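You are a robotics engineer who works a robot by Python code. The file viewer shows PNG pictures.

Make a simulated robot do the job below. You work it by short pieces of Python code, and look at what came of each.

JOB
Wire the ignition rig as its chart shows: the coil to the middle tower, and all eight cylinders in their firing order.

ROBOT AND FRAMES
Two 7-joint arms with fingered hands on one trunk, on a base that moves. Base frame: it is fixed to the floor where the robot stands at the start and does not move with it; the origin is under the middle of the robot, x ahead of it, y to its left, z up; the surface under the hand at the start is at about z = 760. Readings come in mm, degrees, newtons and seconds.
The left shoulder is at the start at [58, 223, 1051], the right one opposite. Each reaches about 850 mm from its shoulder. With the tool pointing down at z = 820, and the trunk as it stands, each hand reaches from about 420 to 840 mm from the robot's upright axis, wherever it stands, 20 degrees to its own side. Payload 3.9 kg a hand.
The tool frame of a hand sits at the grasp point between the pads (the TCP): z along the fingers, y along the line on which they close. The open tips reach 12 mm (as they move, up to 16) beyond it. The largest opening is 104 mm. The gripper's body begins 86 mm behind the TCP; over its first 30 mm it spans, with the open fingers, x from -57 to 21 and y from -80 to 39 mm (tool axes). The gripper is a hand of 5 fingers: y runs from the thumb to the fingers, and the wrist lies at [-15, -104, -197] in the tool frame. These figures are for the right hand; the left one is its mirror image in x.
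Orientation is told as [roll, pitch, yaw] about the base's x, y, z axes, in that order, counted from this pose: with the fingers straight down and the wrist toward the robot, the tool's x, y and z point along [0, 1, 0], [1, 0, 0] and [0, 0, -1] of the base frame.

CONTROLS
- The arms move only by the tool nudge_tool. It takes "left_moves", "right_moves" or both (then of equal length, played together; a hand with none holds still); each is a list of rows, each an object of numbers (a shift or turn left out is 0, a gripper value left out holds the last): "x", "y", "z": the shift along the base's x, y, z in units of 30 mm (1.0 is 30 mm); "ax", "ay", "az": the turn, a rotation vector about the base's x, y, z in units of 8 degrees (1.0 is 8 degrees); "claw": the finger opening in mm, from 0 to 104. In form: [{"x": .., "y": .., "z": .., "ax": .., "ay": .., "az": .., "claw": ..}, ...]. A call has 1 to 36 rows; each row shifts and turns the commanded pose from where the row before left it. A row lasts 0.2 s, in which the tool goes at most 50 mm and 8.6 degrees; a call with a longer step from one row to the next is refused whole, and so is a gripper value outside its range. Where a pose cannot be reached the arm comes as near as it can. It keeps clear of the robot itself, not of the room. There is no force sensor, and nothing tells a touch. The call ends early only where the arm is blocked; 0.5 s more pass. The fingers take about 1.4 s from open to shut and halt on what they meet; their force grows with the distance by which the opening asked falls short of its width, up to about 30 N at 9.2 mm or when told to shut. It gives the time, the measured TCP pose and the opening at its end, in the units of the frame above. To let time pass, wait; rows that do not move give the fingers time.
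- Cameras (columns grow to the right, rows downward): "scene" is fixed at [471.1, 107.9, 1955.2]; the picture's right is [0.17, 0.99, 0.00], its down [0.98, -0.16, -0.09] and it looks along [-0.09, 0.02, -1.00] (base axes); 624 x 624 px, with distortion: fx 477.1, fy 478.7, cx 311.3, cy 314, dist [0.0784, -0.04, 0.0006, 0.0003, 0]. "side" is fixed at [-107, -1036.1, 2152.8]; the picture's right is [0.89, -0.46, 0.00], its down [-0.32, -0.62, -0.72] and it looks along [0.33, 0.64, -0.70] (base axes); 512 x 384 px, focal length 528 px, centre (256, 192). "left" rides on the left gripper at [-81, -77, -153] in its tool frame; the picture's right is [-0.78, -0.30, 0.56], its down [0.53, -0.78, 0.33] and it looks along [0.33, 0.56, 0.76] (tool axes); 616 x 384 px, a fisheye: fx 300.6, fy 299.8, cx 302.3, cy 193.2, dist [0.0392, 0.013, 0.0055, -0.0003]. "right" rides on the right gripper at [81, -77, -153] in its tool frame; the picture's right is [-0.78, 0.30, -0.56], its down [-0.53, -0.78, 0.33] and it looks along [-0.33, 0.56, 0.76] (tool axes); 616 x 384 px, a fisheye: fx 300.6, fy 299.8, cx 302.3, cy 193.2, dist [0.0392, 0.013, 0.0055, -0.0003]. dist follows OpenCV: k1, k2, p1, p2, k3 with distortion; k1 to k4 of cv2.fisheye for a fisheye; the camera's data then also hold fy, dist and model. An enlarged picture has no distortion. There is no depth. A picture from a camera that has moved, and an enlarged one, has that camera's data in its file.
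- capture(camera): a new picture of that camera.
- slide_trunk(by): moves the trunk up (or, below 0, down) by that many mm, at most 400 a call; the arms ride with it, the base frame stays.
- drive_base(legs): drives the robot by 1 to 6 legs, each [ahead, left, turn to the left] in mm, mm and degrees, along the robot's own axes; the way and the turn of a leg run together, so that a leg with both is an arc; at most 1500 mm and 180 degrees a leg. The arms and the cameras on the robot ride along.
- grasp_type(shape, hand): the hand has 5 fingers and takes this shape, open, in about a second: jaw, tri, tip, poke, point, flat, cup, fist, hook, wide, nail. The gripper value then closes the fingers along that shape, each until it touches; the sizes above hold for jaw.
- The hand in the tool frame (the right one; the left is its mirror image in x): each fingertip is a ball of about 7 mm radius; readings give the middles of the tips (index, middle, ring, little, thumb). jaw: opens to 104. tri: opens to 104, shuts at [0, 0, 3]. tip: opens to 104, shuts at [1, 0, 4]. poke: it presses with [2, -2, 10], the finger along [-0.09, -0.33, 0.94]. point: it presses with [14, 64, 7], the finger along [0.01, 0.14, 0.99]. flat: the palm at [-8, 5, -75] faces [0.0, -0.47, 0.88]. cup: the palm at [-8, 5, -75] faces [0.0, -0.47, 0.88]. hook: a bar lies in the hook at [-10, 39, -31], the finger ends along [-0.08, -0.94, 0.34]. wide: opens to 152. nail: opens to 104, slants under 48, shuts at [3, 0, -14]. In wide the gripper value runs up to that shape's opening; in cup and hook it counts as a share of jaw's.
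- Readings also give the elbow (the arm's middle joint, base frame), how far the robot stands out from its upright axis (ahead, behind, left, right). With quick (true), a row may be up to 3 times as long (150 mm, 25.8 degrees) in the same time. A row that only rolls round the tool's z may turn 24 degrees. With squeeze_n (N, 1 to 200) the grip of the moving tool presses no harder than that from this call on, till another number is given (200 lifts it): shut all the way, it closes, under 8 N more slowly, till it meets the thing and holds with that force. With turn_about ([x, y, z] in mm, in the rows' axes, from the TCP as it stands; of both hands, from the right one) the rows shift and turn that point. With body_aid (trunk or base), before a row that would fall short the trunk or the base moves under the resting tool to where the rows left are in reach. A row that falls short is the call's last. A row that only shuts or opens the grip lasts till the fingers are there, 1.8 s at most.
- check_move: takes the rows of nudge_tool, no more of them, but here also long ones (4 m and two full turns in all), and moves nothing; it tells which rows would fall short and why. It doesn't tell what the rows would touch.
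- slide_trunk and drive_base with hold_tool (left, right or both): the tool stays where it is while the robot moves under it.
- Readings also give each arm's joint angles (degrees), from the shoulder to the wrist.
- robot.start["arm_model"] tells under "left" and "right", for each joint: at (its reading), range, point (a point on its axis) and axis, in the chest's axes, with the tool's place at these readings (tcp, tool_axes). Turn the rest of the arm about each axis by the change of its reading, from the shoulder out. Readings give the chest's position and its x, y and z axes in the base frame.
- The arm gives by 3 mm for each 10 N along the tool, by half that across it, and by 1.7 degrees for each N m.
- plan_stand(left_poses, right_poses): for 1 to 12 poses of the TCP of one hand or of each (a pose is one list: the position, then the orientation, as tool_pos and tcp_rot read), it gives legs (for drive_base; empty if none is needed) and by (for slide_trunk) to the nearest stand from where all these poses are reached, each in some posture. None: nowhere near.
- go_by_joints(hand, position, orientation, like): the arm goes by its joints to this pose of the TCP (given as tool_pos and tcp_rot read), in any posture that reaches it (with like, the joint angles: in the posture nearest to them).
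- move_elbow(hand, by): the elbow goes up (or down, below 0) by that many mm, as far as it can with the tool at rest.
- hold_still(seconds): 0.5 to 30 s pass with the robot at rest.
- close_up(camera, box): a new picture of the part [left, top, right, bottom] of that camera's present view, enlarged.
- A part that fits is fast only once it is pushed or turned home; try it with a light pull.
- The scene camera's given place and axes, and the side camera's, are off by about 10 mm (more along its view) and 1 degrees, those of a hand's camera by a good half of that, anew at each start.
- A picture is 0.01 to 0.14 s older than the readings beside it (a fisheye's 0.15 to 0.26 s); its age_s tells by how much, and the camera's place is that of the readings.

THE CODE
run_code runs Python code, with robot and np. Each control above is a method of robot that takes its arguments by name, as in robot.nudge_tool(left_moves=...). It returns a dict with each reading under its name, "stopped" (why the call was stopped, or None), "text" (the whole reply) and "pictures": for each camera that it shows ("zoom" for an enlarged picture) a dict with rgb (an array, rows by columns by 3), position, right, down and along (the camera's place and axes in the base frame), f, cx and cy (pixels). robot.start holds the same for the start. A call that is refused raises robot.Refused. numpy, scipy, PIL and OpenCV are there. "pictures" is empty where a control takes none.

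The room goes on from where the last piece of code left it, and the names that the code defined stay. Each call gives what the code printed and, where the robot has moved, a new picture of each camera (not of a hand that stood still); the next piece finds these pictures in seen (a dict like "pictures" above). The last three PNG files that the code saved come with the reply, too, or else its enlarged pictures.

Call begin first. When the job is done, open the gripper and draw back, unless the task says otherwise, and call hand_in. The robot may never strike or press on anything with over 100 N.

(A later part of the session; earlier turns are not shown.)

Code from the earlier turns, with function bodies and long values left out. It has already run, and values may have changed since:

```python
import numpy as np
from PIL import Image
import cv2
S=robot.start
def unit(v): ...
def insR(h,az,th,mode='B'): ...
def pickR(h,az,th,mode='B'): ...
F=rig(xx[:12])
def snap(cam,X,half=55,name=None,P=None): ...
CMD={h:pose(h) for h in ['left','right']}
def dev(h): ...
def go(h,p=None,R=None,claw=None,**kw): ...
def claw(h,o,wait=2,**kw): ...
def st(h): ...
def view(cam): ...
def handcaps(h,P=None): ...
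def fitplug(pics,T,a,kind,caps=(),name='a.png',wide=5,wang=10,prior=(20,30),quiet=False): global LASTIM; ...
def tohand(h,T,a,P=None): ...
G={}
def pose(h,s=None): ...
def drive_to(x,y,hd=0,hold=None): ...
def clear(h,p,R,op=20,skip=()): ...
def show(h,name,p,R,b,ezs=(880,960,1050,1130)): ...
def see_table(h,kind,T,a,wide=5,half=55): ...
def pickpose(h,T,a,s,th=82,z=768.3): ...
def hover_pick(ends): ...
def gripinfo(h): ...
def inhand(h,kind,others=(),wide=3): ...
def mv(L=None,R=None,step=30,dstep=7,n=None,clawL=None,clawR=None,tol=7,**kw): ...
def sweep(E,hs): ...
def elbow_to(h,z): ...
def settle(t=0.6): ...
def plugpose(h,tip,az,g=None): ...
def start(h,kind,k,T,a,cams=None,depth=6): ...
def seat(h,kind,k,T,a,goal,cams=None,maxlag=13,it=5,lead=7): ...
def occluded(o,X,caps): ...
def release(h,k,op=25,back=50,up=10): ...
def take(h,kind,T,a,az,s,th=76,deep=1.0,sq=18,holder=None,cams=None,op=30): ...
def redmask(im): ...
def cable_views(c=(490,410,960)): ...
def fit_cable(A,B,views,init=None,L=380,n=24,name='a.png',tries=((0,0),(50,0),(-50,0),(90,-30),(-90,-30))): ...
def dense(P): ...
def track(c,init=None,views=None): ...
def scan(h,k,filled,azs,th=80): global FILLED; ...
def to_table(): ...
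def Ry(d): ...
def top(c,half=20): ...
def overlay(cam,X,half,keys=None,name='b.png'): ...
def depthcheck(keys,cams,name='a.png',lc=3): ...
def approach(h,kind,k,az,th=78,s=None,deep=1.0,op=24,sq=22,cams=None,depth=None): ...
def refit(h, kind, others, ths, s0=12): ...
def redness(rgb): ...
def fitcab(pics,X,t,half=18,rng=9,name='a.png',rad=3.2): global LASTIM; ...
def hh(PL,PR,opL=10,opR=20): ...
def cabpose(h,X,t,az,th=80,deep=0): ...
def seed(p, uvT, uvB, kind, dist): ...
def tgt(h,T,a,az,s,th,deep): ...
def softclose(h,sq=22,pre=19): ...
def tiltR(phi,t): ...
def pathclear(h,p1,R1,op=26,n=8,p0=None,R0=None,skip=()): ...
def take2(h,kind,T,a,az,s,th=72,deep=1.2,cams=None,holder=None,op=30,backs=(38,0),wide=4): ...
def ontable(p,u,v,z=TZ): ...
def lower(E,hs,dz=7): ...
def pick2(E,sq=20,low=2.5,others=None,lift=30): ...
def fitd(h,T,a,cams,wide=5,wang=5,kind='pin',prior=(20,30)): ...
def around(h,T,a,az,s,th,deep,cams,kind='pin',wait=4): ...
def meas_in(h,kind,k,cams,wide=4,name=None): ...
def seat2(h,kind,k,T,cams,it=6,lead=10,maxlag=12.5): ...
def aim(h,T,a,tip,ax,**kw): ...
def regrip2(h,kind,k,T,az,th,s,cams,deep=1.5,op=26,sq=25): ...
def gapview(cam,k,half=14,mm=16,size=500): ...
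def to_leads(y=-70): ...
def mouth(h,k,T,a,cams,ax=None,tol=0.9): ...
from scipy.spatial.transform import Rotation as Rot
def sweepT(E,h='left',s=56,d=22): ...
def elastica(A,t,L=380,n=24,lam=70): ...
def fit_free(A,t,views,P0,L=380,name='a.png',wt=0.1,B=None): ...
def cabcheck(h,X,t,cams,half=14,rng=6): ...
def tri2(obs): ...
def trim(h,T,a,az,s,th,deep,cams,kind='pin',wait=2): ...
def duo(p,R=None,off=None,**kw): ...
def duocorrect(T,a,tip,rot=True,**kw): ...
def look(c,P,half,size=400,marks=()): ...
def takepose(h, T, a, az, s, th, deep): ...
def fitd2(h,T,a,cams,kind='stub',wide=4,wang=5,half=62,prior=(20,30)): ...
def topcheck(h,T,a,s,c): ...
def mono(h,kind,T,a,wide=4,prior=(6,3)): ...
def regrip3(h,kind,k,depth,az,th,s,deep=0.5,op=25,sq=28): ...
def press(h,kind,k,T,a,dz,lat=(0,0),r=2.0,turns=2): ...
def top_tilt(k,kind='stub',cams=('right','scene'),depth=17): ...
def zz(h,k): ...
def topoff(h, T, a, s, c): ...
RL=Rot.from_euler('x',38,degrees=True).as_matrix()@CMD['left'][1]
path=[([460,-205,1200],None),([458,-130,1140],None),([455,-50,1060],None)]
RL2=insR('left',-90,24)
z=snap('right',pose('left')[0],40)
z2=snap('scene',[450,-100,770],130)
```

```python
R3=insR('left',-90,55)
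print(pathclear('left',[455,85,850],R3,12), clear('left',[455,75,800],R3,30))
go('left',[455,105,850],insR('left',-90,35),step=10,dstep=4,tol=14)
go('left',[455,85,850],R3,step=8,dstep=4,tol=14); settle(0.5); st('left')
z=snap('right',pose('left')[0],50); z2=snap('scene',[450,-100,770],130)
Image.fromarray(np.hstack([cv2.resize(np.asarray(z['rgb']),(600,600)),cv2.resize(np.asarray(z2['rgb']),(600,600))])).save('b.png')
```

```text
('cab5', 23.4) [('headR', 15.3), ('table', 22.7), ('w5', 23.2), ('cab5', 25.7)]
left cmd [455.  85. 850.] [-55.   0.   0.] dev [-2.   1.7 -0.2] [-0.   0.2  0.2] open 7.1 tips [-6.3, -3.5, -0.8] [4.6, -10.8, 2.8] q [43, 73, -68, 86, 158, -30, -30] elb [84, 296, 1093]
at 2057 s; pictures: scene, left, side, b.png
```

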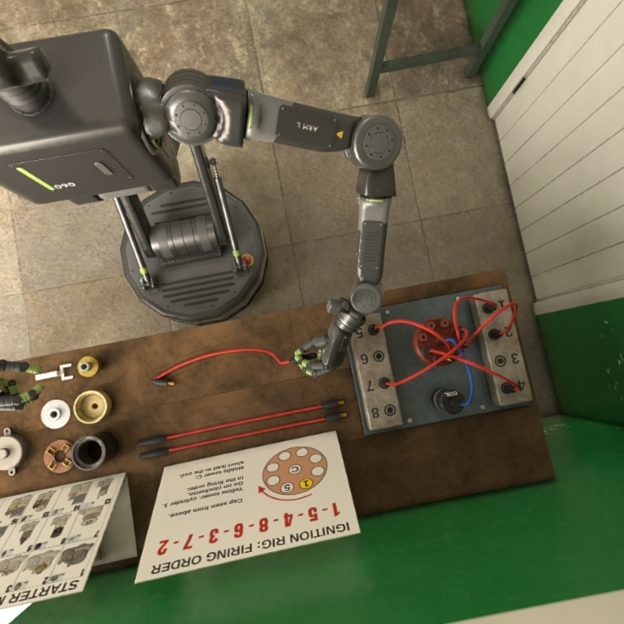

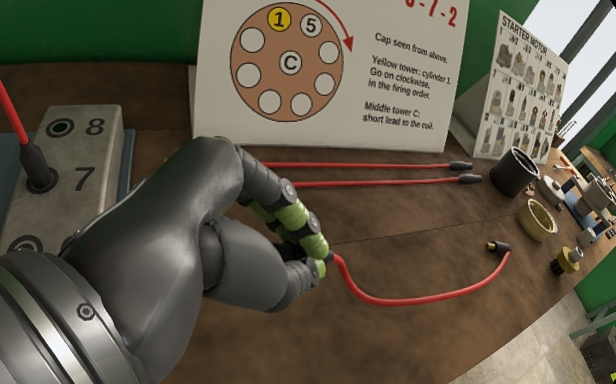

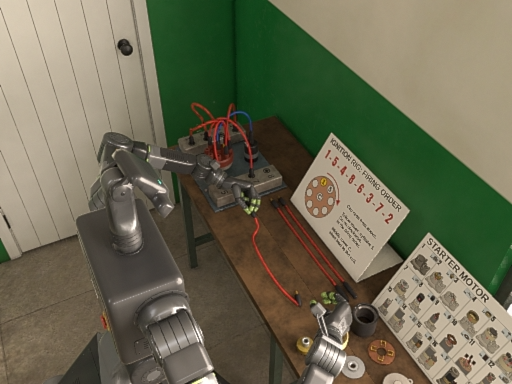

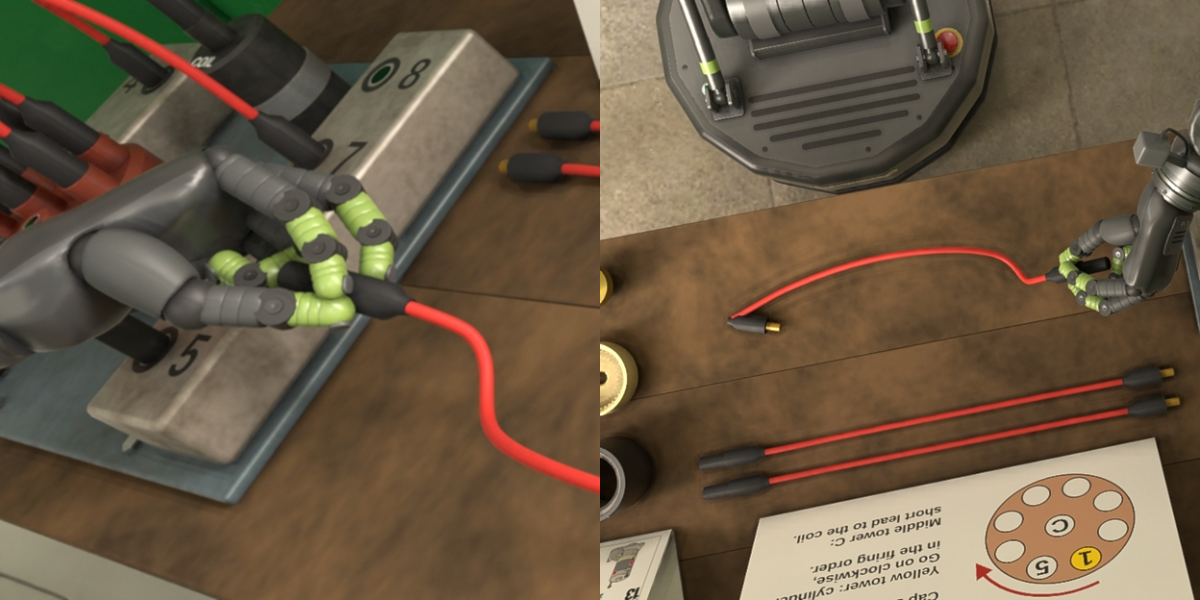

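```python
print(clear('left',[455,62,783],R3,30))
go('left',[455,62,783],R3,step=8,tol=14); st('left')
claw('left',36,wait=2); settle(0.5)
go('left',[455,62,850],insR('left',-90,40),step=8,dstep=3,tol=14)
go('left',[455,40,900],pickR('left',90,86),step=15,dstep=5,tol=14); settle(0.5); st('left')
z2=snap('scene',[450,-100,770],130); z=view('left')
Image.fromarray(np.asarray(z2['rgb'])).save('b.png')
```

```text
[('table', 5.7), ('headR', 8.7), ('w5', 27.1), ('cab5', 32.6)]
left cmd [455.  62. 783.] [-55.   0.   0.] dev [-1.3  2.1  2.5] [-0.   0.2  0.2] open 7.1 tips [-6.3, -3.5, -0.8] [2.0, -10.9, 3.2] q [28, 63, -54, 80, 149, -30, -30] elb [85, 274, 1033]
left opening 37.1 [-9.0, 25.0, 4.0] [0.1, -25.7, 3.0]
left cmd [455.  40. 900.] [ 4.  0. -0.] dev [-2.2  2.4  0.5] [ 0.3 -0.4  0.3] open 37.0 tips [-9.0, 25.0, 4.0] [0.1, -25.7, 3.0] q [68, 63, -76, 119, 43, -72, 59] elb [158, 274, 1107]
at 2067 s; pictures: scene, left, side, b.png
```

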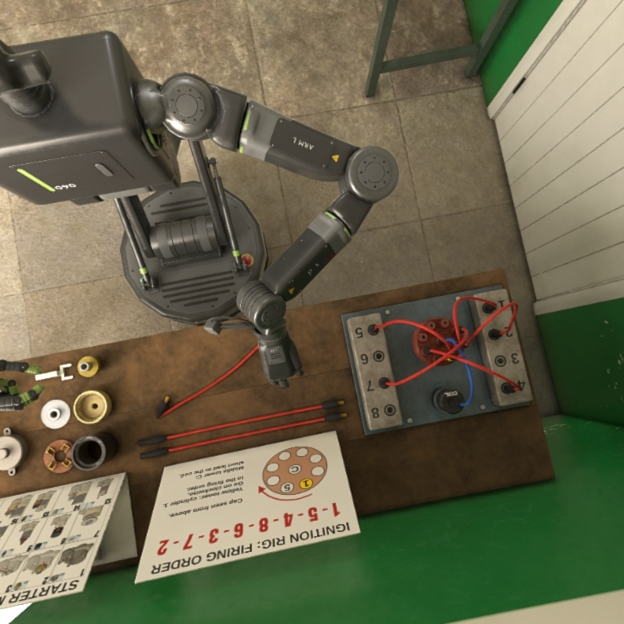

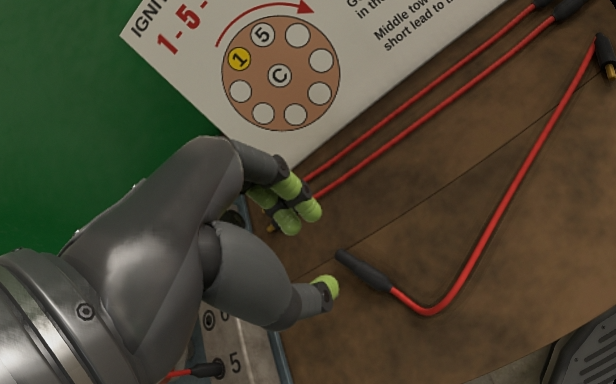

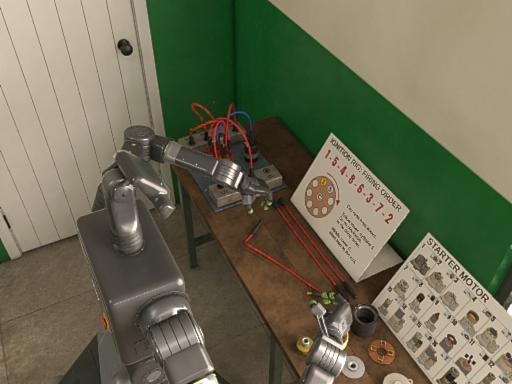

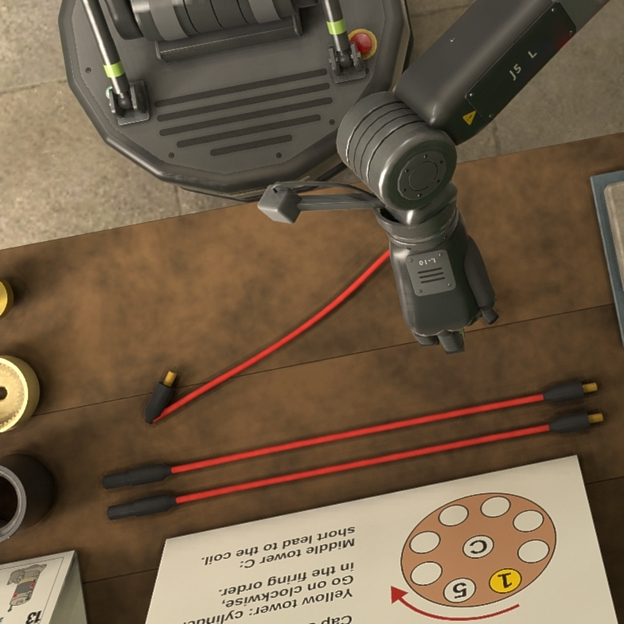

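```python
vl=view('left'); T=ontable(vl,338,256); B=ontable(vl,390,289); a=unit(T-B); print(T,B,np.linalg.norm(T-B))
T,a=see_table('left','stub',B+a*68,a,wide=6); Image.fromarray(LASTIM).save('a.png')
p,R=pickpose('right',T,a,42,86); print(p,np.degrees(np.arctan2(a[1],a[0])),clear('right',p,R,26))
for b in [(-20,100,0),(-20,180,0),(-40,250,0)]: show('right','pick',p,R,b,(1000,1060,1120))
```

```text
[492.6  90.3 769. ] [434.   50.5 769. ] 70.9014082248102
left plug [490.9  83.9 779.5] [0.848, 0.526, 0.072] -> on table [495.3  89.1 769. ] [0.843, 0.539, 0.0]
[459.4  66.7 771.9] 32.584482039678925 [('table', -0.6), ('headR', 116.8), ('w5', 155.0), ('chart', 156.8)]
right pick [58, 16, -64, 61, 92, -80, -90] e0 m35 el[271, -195, 1000] | [72, 19, -92, 61, 116, -67, -93] e0 m42 el[297, -208, 1060] | [85, 15, -119, 61, 144, -56, -104] e0 m20 el[317, -192, 1120]
right pick [56, 25, -60, 64, 93, -84, -95] e0 m31 el[252, -165, 1000] | [70, 28, -89, 64, 115, -71, -99] e0 m44 el[276, -181, 1060] | [84, 25, -117, 64, 140, -60, -108] e0 m24 el[299, -168, 1120]
right pick [55, 26, -51, 56, 89, -92, -105] e0 m23 el[227, -105, 1000] | [69, 31, -85, 56, 116, -78, -108] e0 m37 el[248, -127, 1060] | [84, 29, -119, 56, 144, -67, -118] e0 m20 el[271, -115, 1120]
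at 2067 s; pictures: a.png
```

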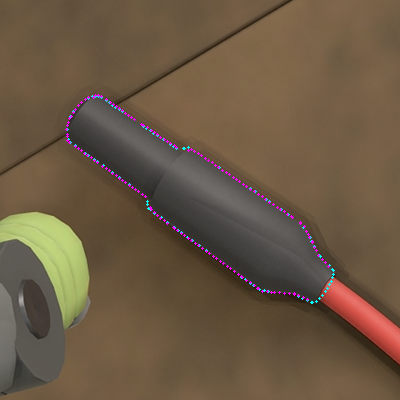

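```python
go('left',[460,-20,1190],insR('left',-90,45),step=25,claw=26,tol=12)
print(pathclear('left',CMD['left'][0]+[0,390,0],CMD['left'][1],26,n=20))
drive_to(-20,150)
elbow_to('right',1080)
go('right',[460,-40,960],pickR('right',-90,86),step=25,claw=26,tol=12); elbow_to('right',1100)
for az,p_ in ((-45,[460,0,950]),(0,[460,40,930]),(32,[460,66,900])): go('right',p_,pickR('right',az,86),step=25,tol=12)
st('right')
E=hover_pick({'right':('stub',T,a,42)})
T2,a2=fitd('right',E['right'][1],E['right'][2],['right','left','side'],kind='stub',wide=4); Image.fromarray(LASTIM).save('b.png')
```

```text
('cab5', 139.3)
base [-15.9 139.7  -0.4]
right elbow [31.6, -394.8, 1079.3] [ 10.  72. -16. 124.  92. -29.  48.]
right elbow [230.1, -313.8, 1099.0] [ 74.  47. -70. 119.  46. -90.  64.]
right cmd [460.  66. 900.] [ -4.   0. 122.] dev [-0.6 -0.6  0.4] [ 0.1 -0.  -0.2] open 27.1 tips [8.9, 20.3, 3.9] [0.0, -21.5, 3.3] q [72, 27, -70, 76, 106, -84, -79] elb [286, -220, 1076]
right plug [491.4  85.  775.9] [0.819, 0.574, -0.011] -> on table [494.   90.1 769. ] [0.822, 0.57, 0.0]
right cmd [459.2  66.6 831.9] [ -8.    0.  122.6] dev [-2.5 -3.5  0.7] [-0.1  0.2  0.2] open 27.1 tips [8.9, 20.3, 3.9] [0.0, -21.5, 3.3] q [66, 28, -72, 76, 102, -77, -86] elb [269, -226, 1046]
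tip [491.9  83.9 779.2] axis [0.83, 0.555, 0.045] n [(110, 114), (50, 103), (20, 157)] med 0.1 inl 0.78
at 2087 s; pictures: scene, right, left, side, a.png, b.png
```

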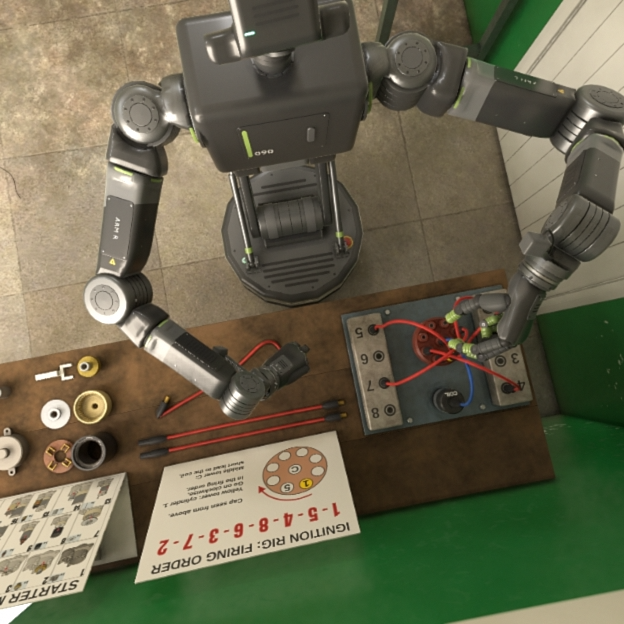

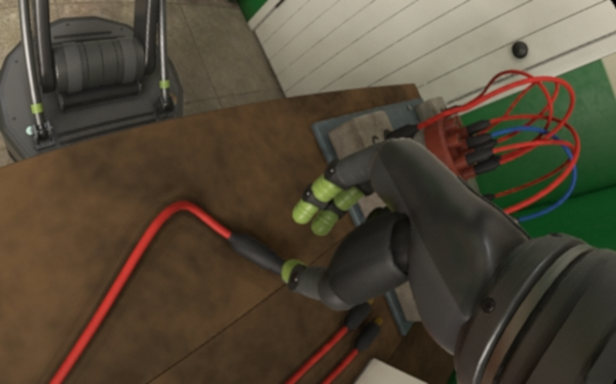

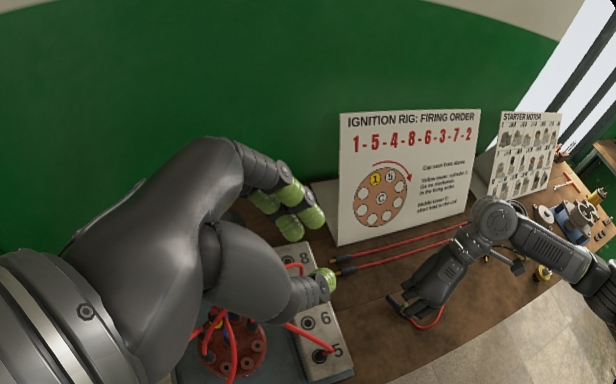

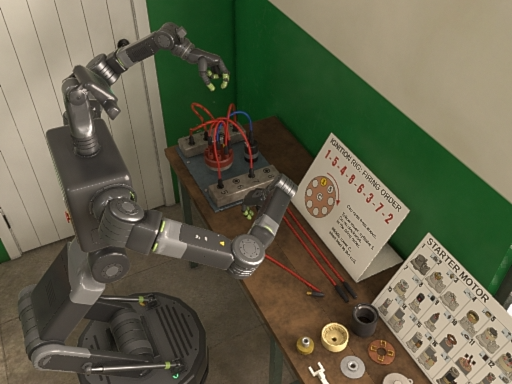

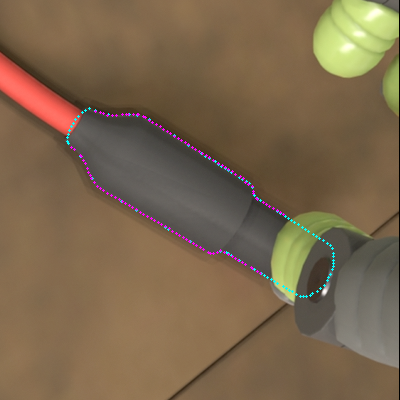

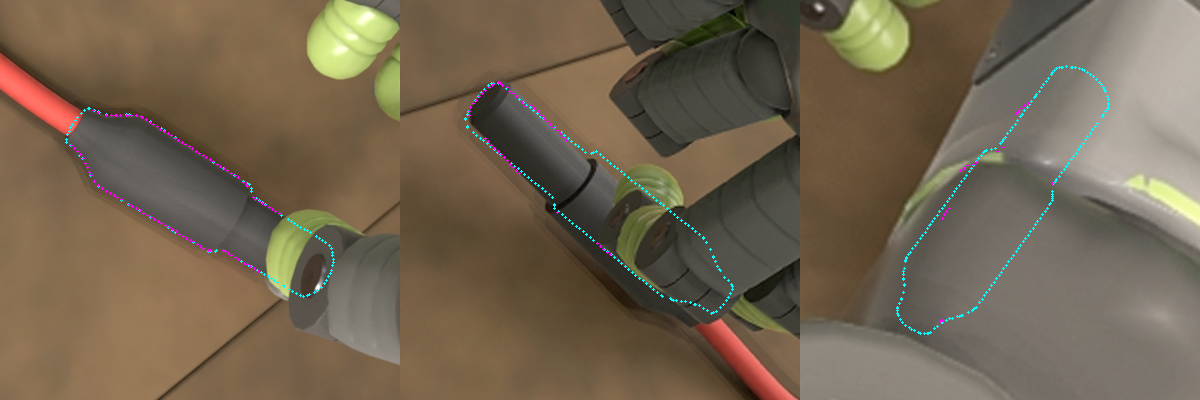

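```python
go('right',CMD['right'][0]+[-18,-12,-5],step=10,tol=12); settle(0.5); ims=[]
for T0,zb in (([491.9,84,779.],767),([494,90,769.],769)):
    T0=np.array(T0); B0=np.array([437.5,51,zb]); 
    T2,a2=fitplug([snap('right',T0-unit(T0-B0)*36,56),snap('left',T0-unit(T0-B0)*36,35)],T0,unit(T0-B0),'stub',caps=handcaps('right'),name=None,wide=5,wang=6,prior=(20,30)); ims.append(LASTIM)
Image.fromarray(np.vstack(ims)).save('b.png')
```

```text
tip [491.2  84.1 783.3] axis [0.833, 0.513, 0.205] n [(50, 75), (139, 144)] med 0.14 inl 0.81
tip [494.2  84.9 782.2] axis [0.848, 0.502, 0.171] n [(69, 69), (100, 148)] med 0.13 inl 0.89
at 2088 s; pictures: scene, right, side, b.png
```

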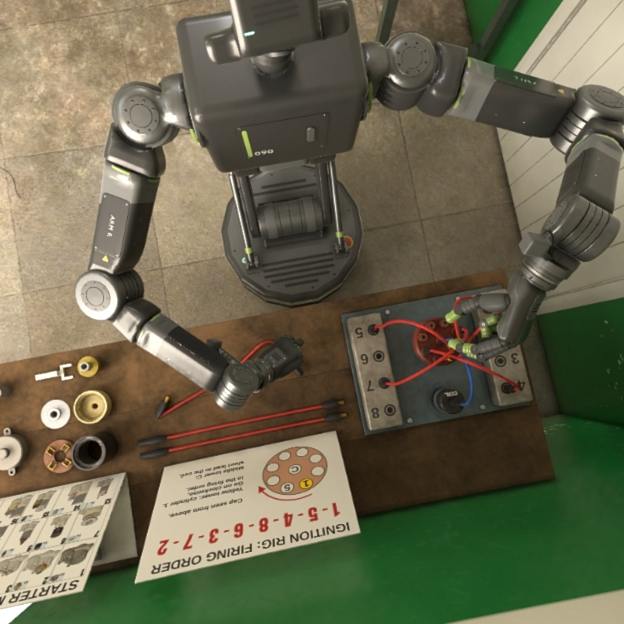

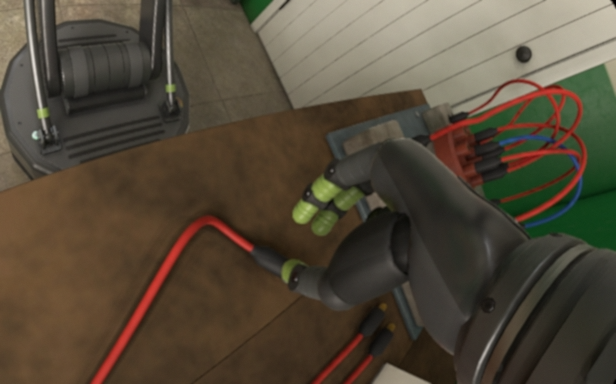

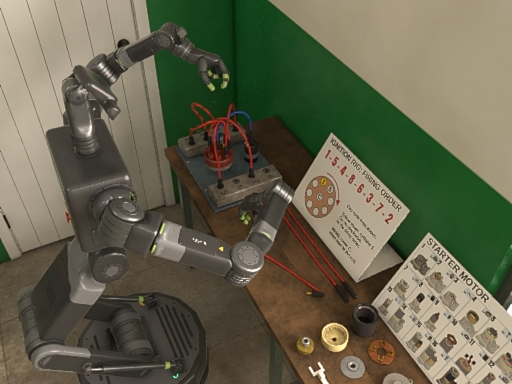

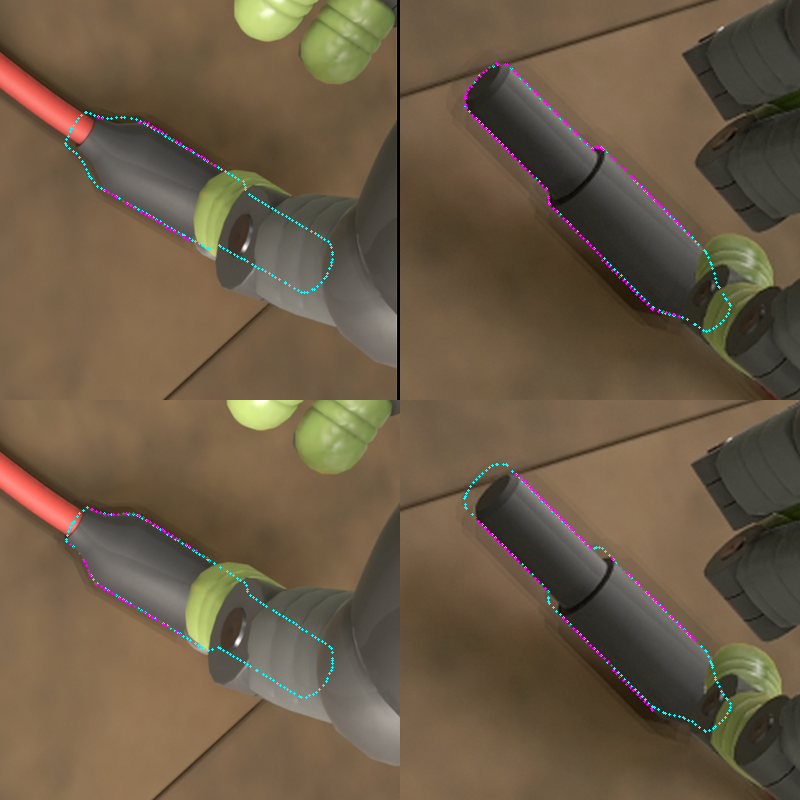

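```python
T=np.array([492.7,84.5,782.5]); a=unit([0.84,0.508,0.19])
def ptgt(h,T,a,s,th,deep):
    R=pickR(h,np.degrees(np.arctan2(a[1],a[0])),th-np.degrees(np.arcsin(a[2]))); return T-a*s-R@np.array([0,-1,3.6-deep]),R
p,R=ptgt('right',T,a,42,78,0.5); print(clear('right',p,R,28))
go('right',p+[0,0,25],R,step=8,dstep=3,claw=28,tol=12); go('right',p-0.7*dev('right')[0],R,step=4,tol=12); settle(0.5); st('right')
T,a=fitplug([snap('right',T-a*36,56),snap('left',T-a*36,35)],T,a,'stub',caps=handcaps('right'),name=None,wide=4,wang=4,prior=(20,30)); G['right']=tohand('right',T,a); print(gripinfo('right')); im=LASTIM
T1,a1=mono('right','stub',T,a,wide=2,prior=(10,1)); print('mono',gripinfo('right'))
Image.fromarray(np.hstack([im,topcheck('right',T,a,42,'left')])).save('a.png')
```

```text
[('table', 2.4), ('headR', 125.6), ('chart', 162.0), ('w5', 162.3)]
right cmd [455.2  64.  777.2] [-23.    0.  121.2] dev [ 1.3 -1.  -1.5] [-0.2 -0.2  0. ] open 28.9 tips [9.1, 21.5, 3.8] [-0.5, -22.1, 3.0] q [54, 34, -70, 84, 97, -59, -97] elb [227, -257, 1006]
tip [492.   82.5 780.4] axis [0.844, 0.501, 0.189] n [(51, 104), (96, 136)] med 0.1 inl 0.92
s=39.9 out=-0.5 side=-0.3 theta=78
mono s=42.3 out=-1.3 side=-0.8 theta=74
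at 2092 s; pictures: scene, right, side, a.png
```

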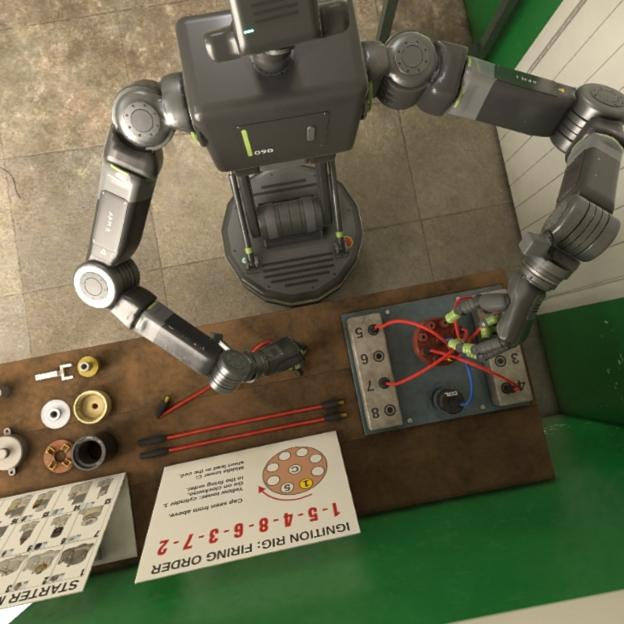

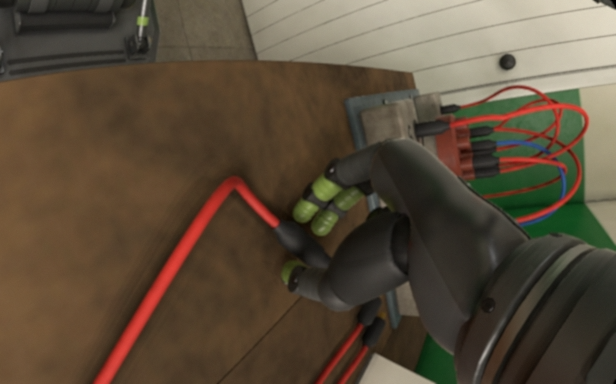

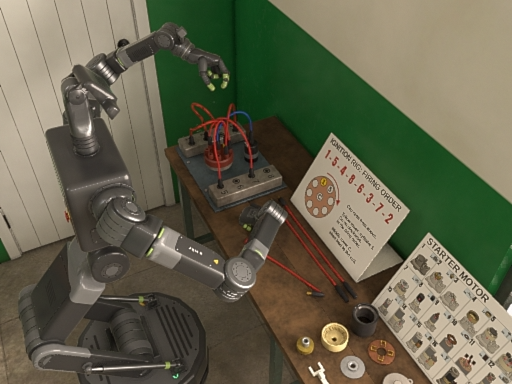

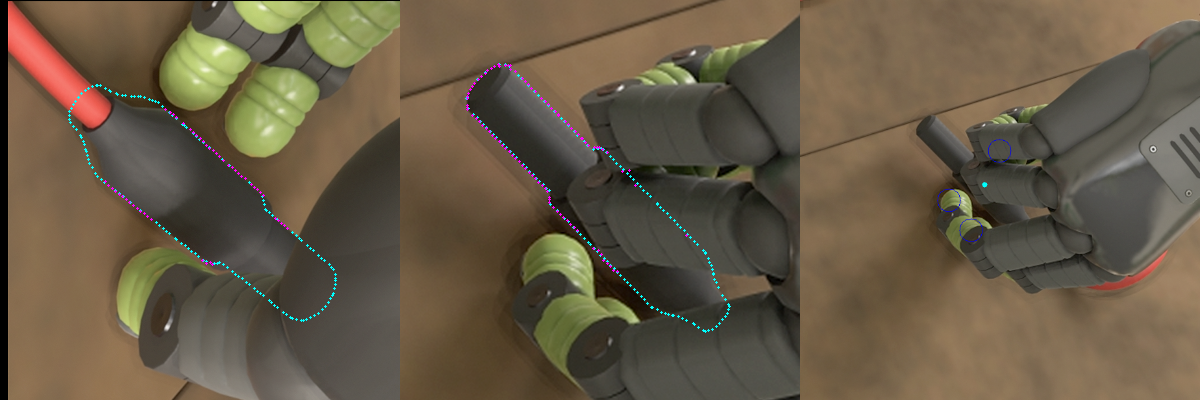

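```python
claw('right',0,squeeze_n=12,wait=1); claw('right',0,squeeze_n=24,wait=1)
go('right',CMD['right'][0]+[0,0,40],step=8,tol=12); inhand('right','stub'); im=LASTIM
go('right',[470,70,920],pickR('right',10,78),step=15,dstep=4,tol=12)
go('right',[495,70,1020],pickR('right',-35,80),step=15,dstep=5,tol=12)
go('right',[520,50,1120],pickR('right',-85,84),step=15,dstep=5,tol=12); st('right')
inhand('right','stub')
z2=snap('side',[480,-50,900],130)
Image.fromarray(np.hstack([im,LASTIM,cv2.resize(np.asarray(z2['rgb']),(533,400))])).save('a.png')
```

```text
right opening 13.2 [8.1, 12.4, 3.5] [-0.2, -14.8, 2.6]
right opening 9.5 [9.4, 10.4, 4.1] [1.0, -15.1, 3.8]
  in hand right [-39.5  -3.1  17.6] [-0.94, -0.002, 0.34] s=41.9 out=-0.3 side=-2.0 theta=70
right cmd [ 520.   50. 1120.] [-6.  0.  5.] dev [-2.  -0.9 -0.8] [-0.3 -0.   0.1] open 9.4 tips [9.9, 11.0, 3.9] [-0.2, -14.6, 2.9] q [96, 26, -69, 96, 60, -98, 54] elb [303, -213, 1202]
  in hand right [-39.4  -1.6  19. ] [-0.931, 0.032, 0.362] s=42.2 out=0.1 side=-2.0 theta=69
at 2104 s; pictures: scene, right, side, a.png
```

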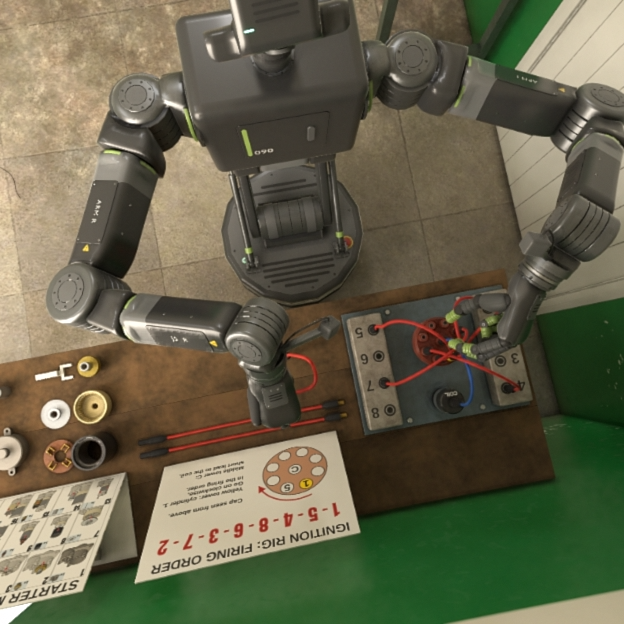

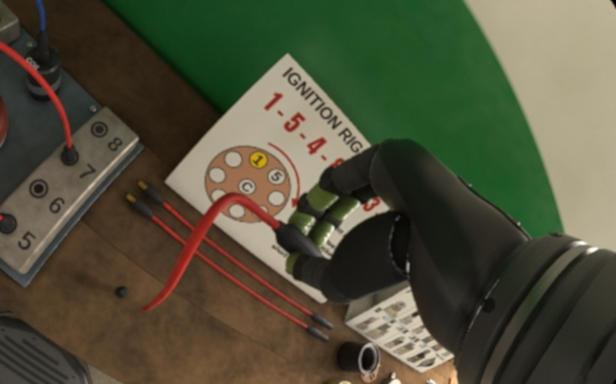

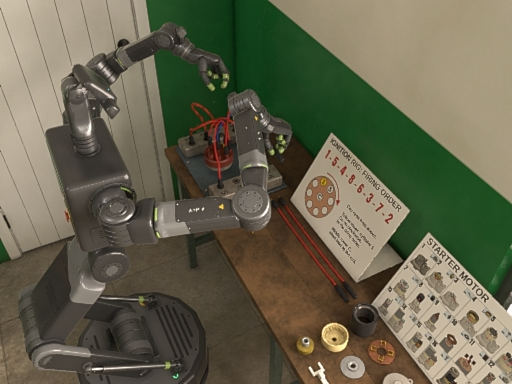

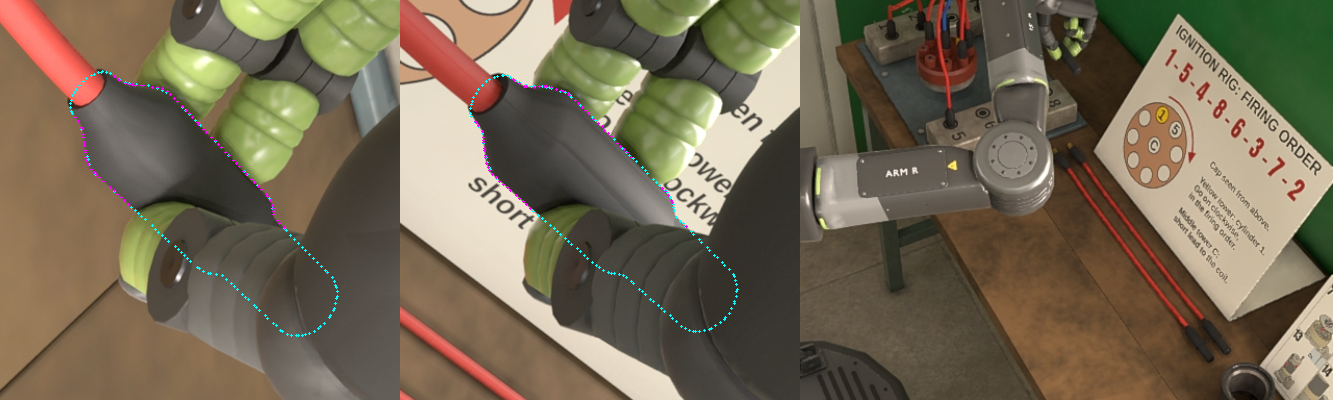

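```python
go('right',[530,30,1060],pickR('right',-90,84),step=10,tol=12)
go('right',[540,-80,1040],step=14,tol=12)
go('right',[540,-200,985],step=14,tol=12); settle(0.5); st('right'); inhand('right','stub')
z2=snap('scene',[480,-50,800],130); Image.fromarray(np.asarray(z2['rgb'])).save('b.png')
```

```text
right cmd [ 540. -200.  985.] [-6.  0.  0.] dev [-1.5  0.1 -1.8] [-0.2  0.4 -0.1] open 10.1 tips [8.2, 11.4, 2.5] [0.1, -14.8, 1.7] q [80, 59, -71, 98, 58, -72, 37] elb [182, -357, 1140]
  in hand right [-36.6  -1.8  23.7] [-0.882, 0.024, 0.471] s=41.7 out=0.5 side=-1.8 theta=62
at 2114 s; pictures: scene, right, side, b.png
```

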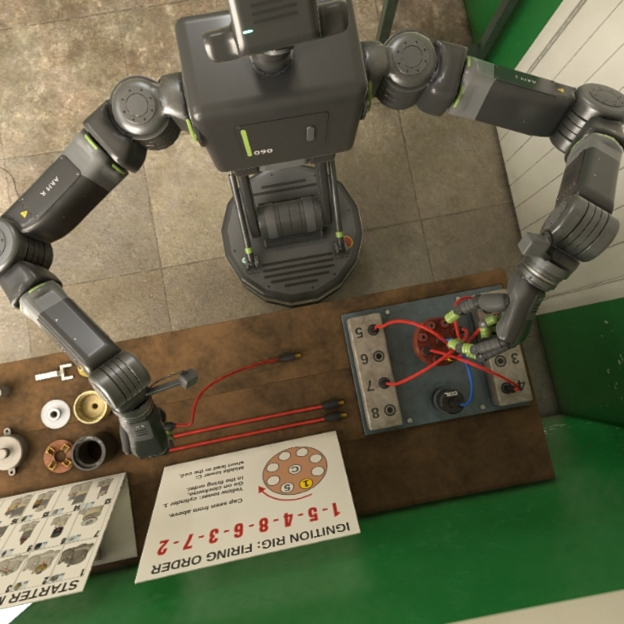

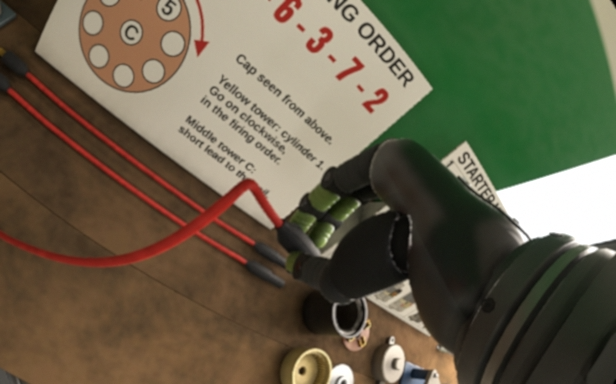

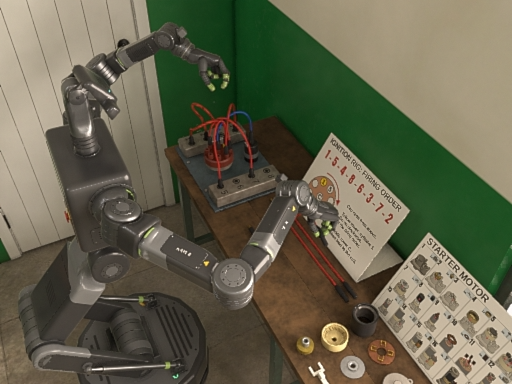

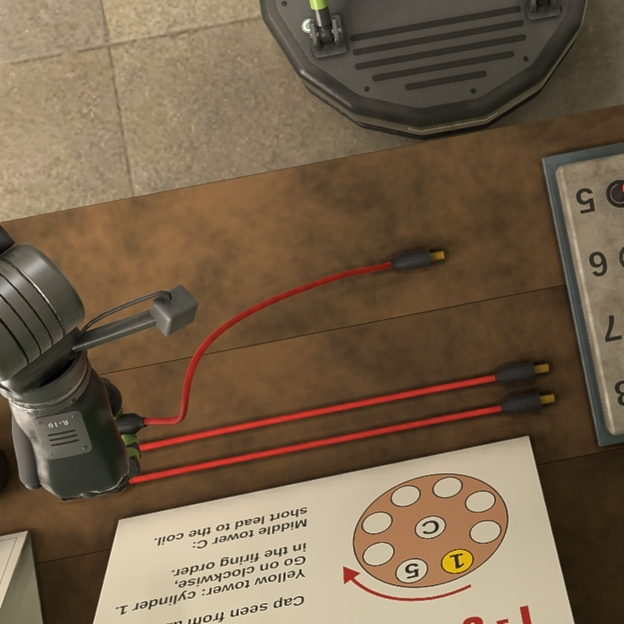

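```python
zs=z2; T=ontable(zs,444,255); B=ontable(zs,391,264); a=unit(T-B); print(T,B)
drive_to(-20,-60,0,hold='right'); st('right'); st('left')
go('left',[450,70,980],pickR('left',90,84),step=25,tol=12); st('left')
E=hover_pick({'left':('pin',T,a,31.5,84)}) if False else None
p,R=pickpose('left',T,a,31.5,84); go('left',p+[0,0,30],R,step=20,claw=26,tol=12); settle(0.5)
T,a=see_table('left','pin',T,a,wide=7); im=LASTIM
inhand('right','stub'); Image.fromarray(np.hstack([im,LASTIM])).save('a.png')
```

```text
[444.9  90.3 769. ] [443.7  35.2 769. ]
base [-16.8 -62.    0.2]
right cmd [ 541.4 -193.9  983.9] [-6.   0.4  0.6] dev [-0. -0. -0.] [-0. -0. -0.] open 10.6 tips [8.0, 12.4, 4.6] [0.3, -13.6, 2.1] q [83, 34, -76, 98, 49, -87, 58] elb [284, -452, 1131]
left cmd [ 455.5  155.3 1191.8] [-44.9   0.    0.2] dev [-0. -0. -0.] [-0. -0. -0.] open 24.4 tips [-9.4, 20.3, 4.4] [0.3, -20.7, 3.3] q [84, 67, -50, 108, 99, -66, 57] elb [142, 457, 1165]
left cmd [450.  70. 980.] [ 6.  0. -0.] dev [-3.3 -2.5  1.4] [ 0.2 -0.2 -0.1] open 24.4 tips [-9.4, 20.3, 4.4] [0.3, -20.7, 3.3] q [84, 39, -79, 119, 49, -95, 73] elb [262, 356, 1140]
left plug [444.   83.3 768.5] [0.031, 0.997, -0.076] -> on table [443.8  83.  769. ] [-0.003, 1.0, 0.0]
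  in hand right [-36.   -1.5  24.5] [-0.876, 0.031, 0.482] s=41.6 out=1.0 side=-1.8 theta=61
at 2126 s; pictures: scene, right, left, side, a.png
```

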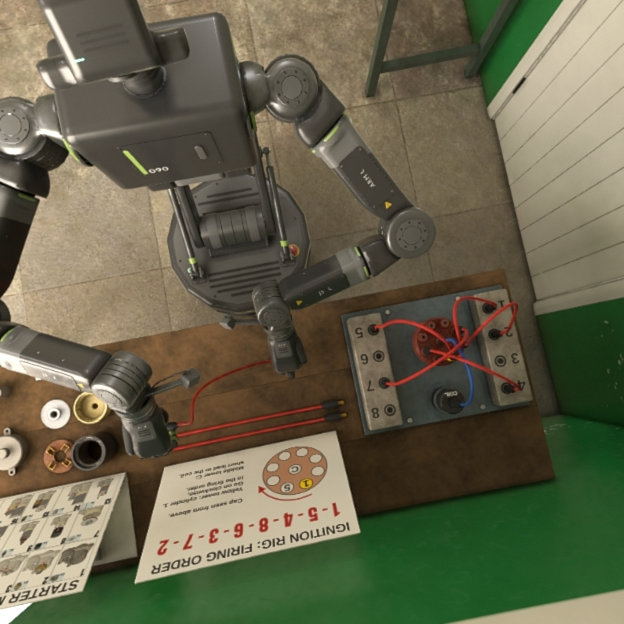

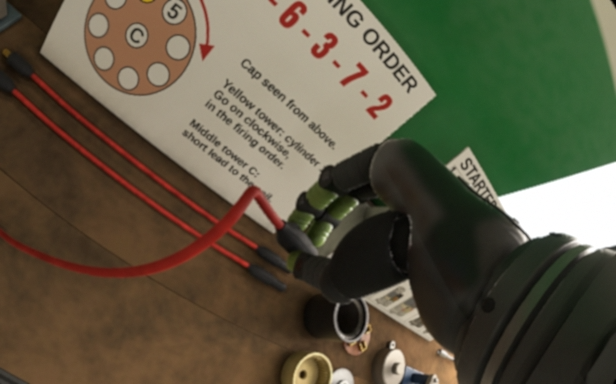

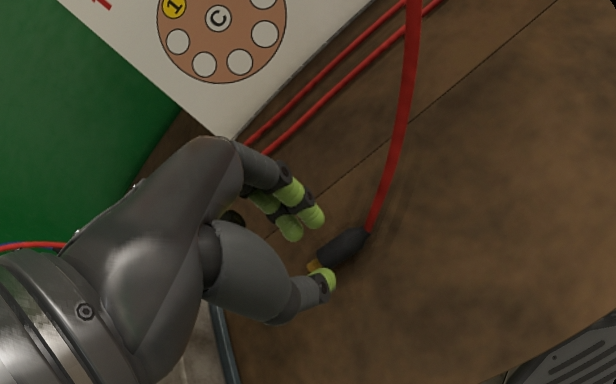

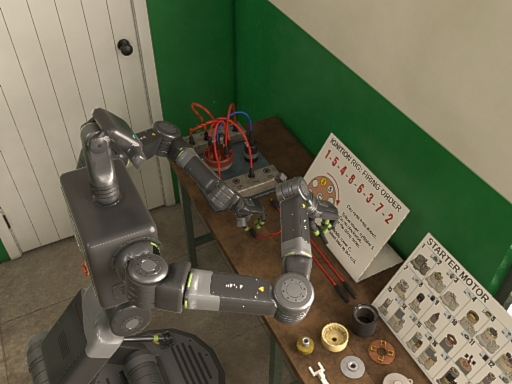

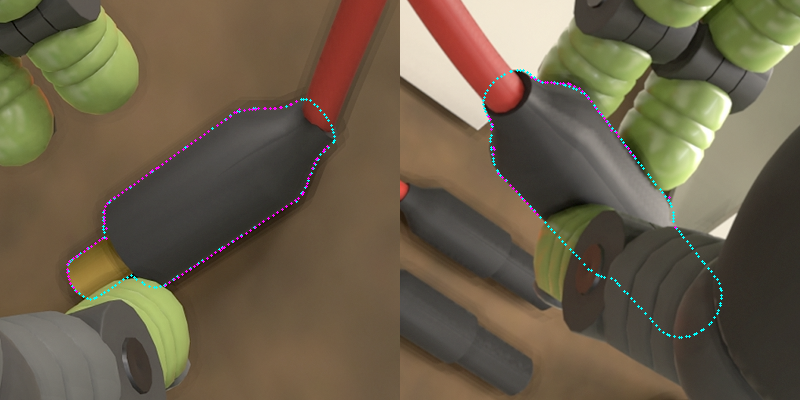

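```python
E={'left':('pin',T,a,32,83)}
pick2(E,sq=22); inhand('left','pin'); Image.fromarray(LASTIM).save('a.png')
for b in [(-100,60,0),(-100,110,0),(-130,90,0)]:
    print(b)
    for az in (5,12): show('left','t8 %d'%az,F['t8']+[0,0,18],insR('left',az,76),b,(860,900))
    show('right','hold',F['t8']+[100,-110,240],insR('right',90,40),b,(1060,1150))
    show('right','w8',F['w8']+[0,0,30],insR('right',90,65),b,(900,1000))
```

```text
left cmd [447.3  52.3 769.4] [7.  0.  0.2] dev [-3.  -2.8  2.6] [-0.2 -0.2 -0.1] open 26.9 tips [-6.7, 20.2, 3.4] [0.3, -20.7, 3.3] q [64, 33, -94, 106, 23, -79, 82] elb [254, 323, 1038]
    s=33.1 out=-0.6 side=0.6 theta=83
left cmd [447.3  52.3 799.4] [7.  0.  0.2] dev [-2.4 -2.2  0.4] [-0.   0.2 -0.1] open 9.4 tips [-9.3, 10.6, 5.1] [0.2, -14.9, 3.0] q [68, 34, -92, 109, 27, -82, 81] elb [259, 327, 1050]
  in hand left [32.3  0.6  9.4] [0.977, 0.106, 0.186] s=32.8 out=-0.3 side=-1.9 theta=79
  in hand left [32.3  0.6  9.4] [0.977, 0.106, 0.186] s=32.8 out=-0.3 side=-1.9 theta=79
(-100, 60, 0)
left t8 5 [13, 14, -19, 100, -54, -69, 150] e0 m22 el[-4, 357, 860] | [22, 29, -38, 100, -43, -83, 163] e0 m9 el[30, 433, 900]
left t8 12 [16, 10, -20, 96, -60, -75, 152] e0 m20 el[12, 335, 860] | [25, 26, -41, 96, -45, -91, 164] e0 m8 el[50, 416, 900]
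right hold [82, -23, -20, 37, 23, -64, 48] e2 m0 el[217, -26, 1134] | [85, -19, -36, 35, 38, -60, 53] e0 m4 el[226, -45, 1150]
right w8 [64, -22, -10, 9, 75, -18, -11] e49 m1 el[194, -33, 1044] | [64, -23, -4, 8, 71, -18, -13] e49 m0 el[196, -33, 1047]
(-100, 110, 0)
left t8 5 [15, 11, -26, 99, -58, -75, 152] e0 m20 el[10, 388, 860] | [26, 25, -46, 99, -44, -90, 164] e0 m8 el[54, 461, 900]
left t8 12 [17, 6, -25, 94, -64, -80, 153] e0 m19 el[22, 358, 860] | [29, 21, -48, 94, -46, -97, 165] e0 m7 el[71, 441, 900]
right hold [75, -23, -7, 49, 14, -73, 40] e1 m0 el[213, 19, 1101] | [87, -5, -55, 49, 56, -59, 60] e0 m18 el[245, -67, 1150]
right w8 [64, -18, -8, 10, 78, -24, -15] e33 m5 el[202, -7, 1039] | [64, -19, -1, 8, 72, -24, -17] e33 m4 el[204, -6, 1043]
(-130, 90, 0)
left t8 5 [17, 6, -17, 93, -60, -66, 149] e0 m23 el[-9, 342, 860] | [27, 24, -41, 93, -44, -83, 163] e0 m9 el[31, 434, 900]
left t8 12 [19, -3, -11, 89, -70, -66, 149] e0 m20 el[-1, 292, 862] | [30, 19, -42, 89, -47, -90, 164] e0 m8 el[47, 412, 900]
right hold [86, -23, -8, 28, 19, -60, 39] e4 m0 el[191, 0, 1155] | [88, -23, -9, 24, 20, -59, 39] e1 m0 el[191, 0, 1168]
right w8 [65, -20, -7, 9, 73, -19, -11] e61 m3 el[172, -17, 1047] | [65, -20, 1, 8, 67, -19, -13] e61 m3 el[173, -17, 1050]
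at 2133 s; pictures: scene, left, side, a.png
```

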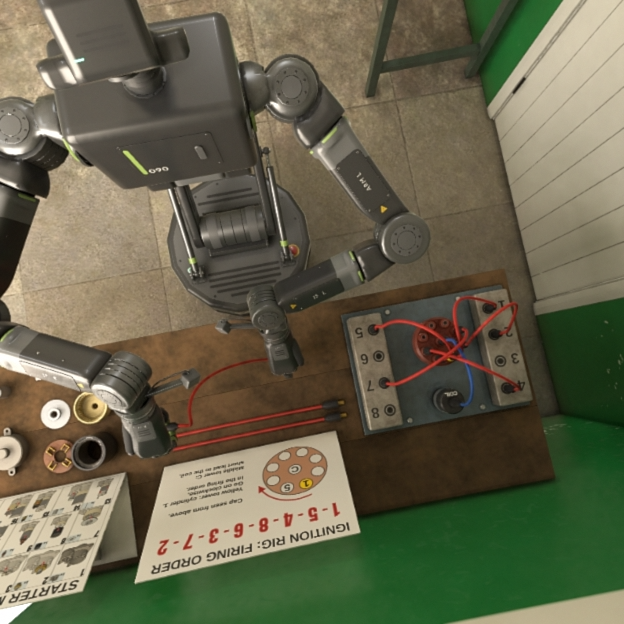

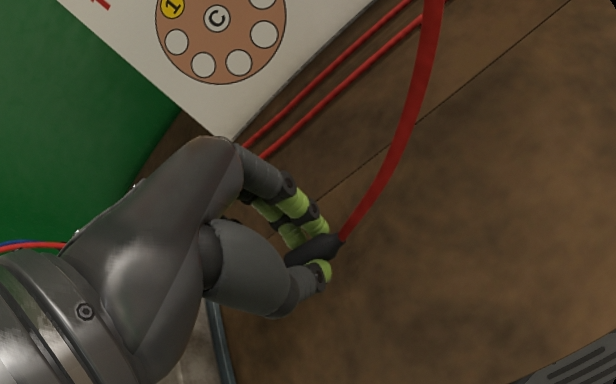

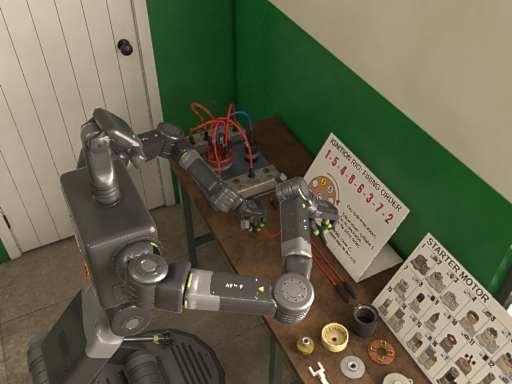

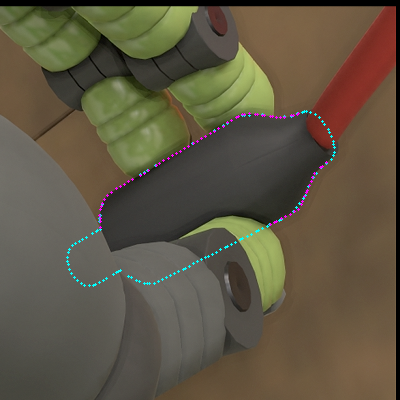

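```python
HOLD=np.array([80,-105,240.]); RH=insR('right',90,15)
def duo(p,R=None,off=None,Rr=None,**kw):
    return mv(L=(p,R),R=(np.array(p)+(HOLD if off is None else off),RH if Rr is None else Rr),**{'step':12,'dstep':4,'tol':12,**kw})
mv(L=([450,70,900],None),R=([535,-130,1090],RH),step=12,dstep=4,tol=12)
drive_to(-130,-62,0); st('left'); st('right')
R0=CMD['left'][1]; R1=insR('left',5,79); rv=Rot.from_matrix(R1@R0.T).as_rotvec()
for f,p_,ez in ((0.35,[350,100,925],980),(0.7,[360,130,940],910),(1.0,[360,160,945],870)):
    duo(p_,Rot.from_rotvec(rv*f).as_matrix()@R0,off=[90,-150+45*f,215+25*f]); elbow_to('left',ez); st('left')
st('right'); inhand('left','pin'); im=LASTIM; inhand('right','stub'); Image.fromarray(np.hstack([im,LASTIM])).save('a.png')
```

```text
base [-133.7  -62.3    0. ]
left cmd [333.8  69.2 902.2] [7.  0.2 0. ] dev [-0. -0. -0.] [-0. -0. -0.] open 9.2 tips [-9.3, 10.6, 5.1] [0.0, -15.5, 3.2] q [77, 39, -85, 117, 39, -89, 76] elb [149, 353, 1101]
right cmd [ 420.8 -133.  1089.5] [14.9 -0.1 -0. ] dev [-0. -0. -0.] [-0. -0. -0.] open 10.0 tips [6.5, 11.4, 4.6] [-0.2, -14.4, 1.3] q [87, 32, -63, 98, 61, -85, 65] elb [179, -440, 1156]
left cmd [350. 100. 925.] [-28.2 -17.7  31.5] dev [ 2.  -2.3 -0.5] [5.6 3.6 2. ] open 8.7 tips [-10.2, 10.9, 4.8] [0.0, -15.5, 3.2] q [65, 46, -82, 128, 9, -92, 113] elb [105, 384, 1061]
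right cmd [ 440.   -34.2 1148.8] [ 8.  -0.2 -0. ] dev [-1.   1.1  0.7] [6.9 0.1 0. ] open 10.0 tips [6.5, 11.4, 4.6] [-0.2, -14.4, 1.3] q [96, 13, -64, 80, 60, -89, 66] elb [214, -341, 1197]
["left joints allow a turn about the tool's z of: [100.0, -60.0]", "right joints allow a turn about the tool's z of: [80.0, -110.0]"]
Traceback (most recent call last):
  File "code283", line 8, in <module>
    duo(p_,Rot.from_rotvec(rv*f).as_matrix()@R0,off=[90,-150+45*f,215+25*f]); elbow_to('left',ez); st('left')
    ~~~^^^^^^^^^^^^^^^^^^^^^^^^^^^^^^^^^^^^^^^^^^^^^^^^^^^^^^^^^^^^^^^^^^^^^
  File "code283", line 3, in duo
    return mv(L=(p,R),R=(np.array(p)+(HOLD if off is None else off),RH if Rr is None else Rr),**{'step':12,'dstep':4,'tol':12,**kw})
  File "code62", line 22, in mv
    print([l for l in r['text'].split('\n') if not l.startswith(('left_','right_','chest','time','trunk','robot x','stands'))]); raise Short(str(bad))
                                                                                                                                 ^^^^^^^^^^^^^^^^^^^^^
Short: [('left', array([ 2. , -2.3, -0.5]), array([5.6, 3.6, 2. ])), ('right', array([-1. ,  1.1,  0.7]), array([6.9, 0.1, 0. ]))]
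at 2143 s; pictures: scene, right, left, side
```

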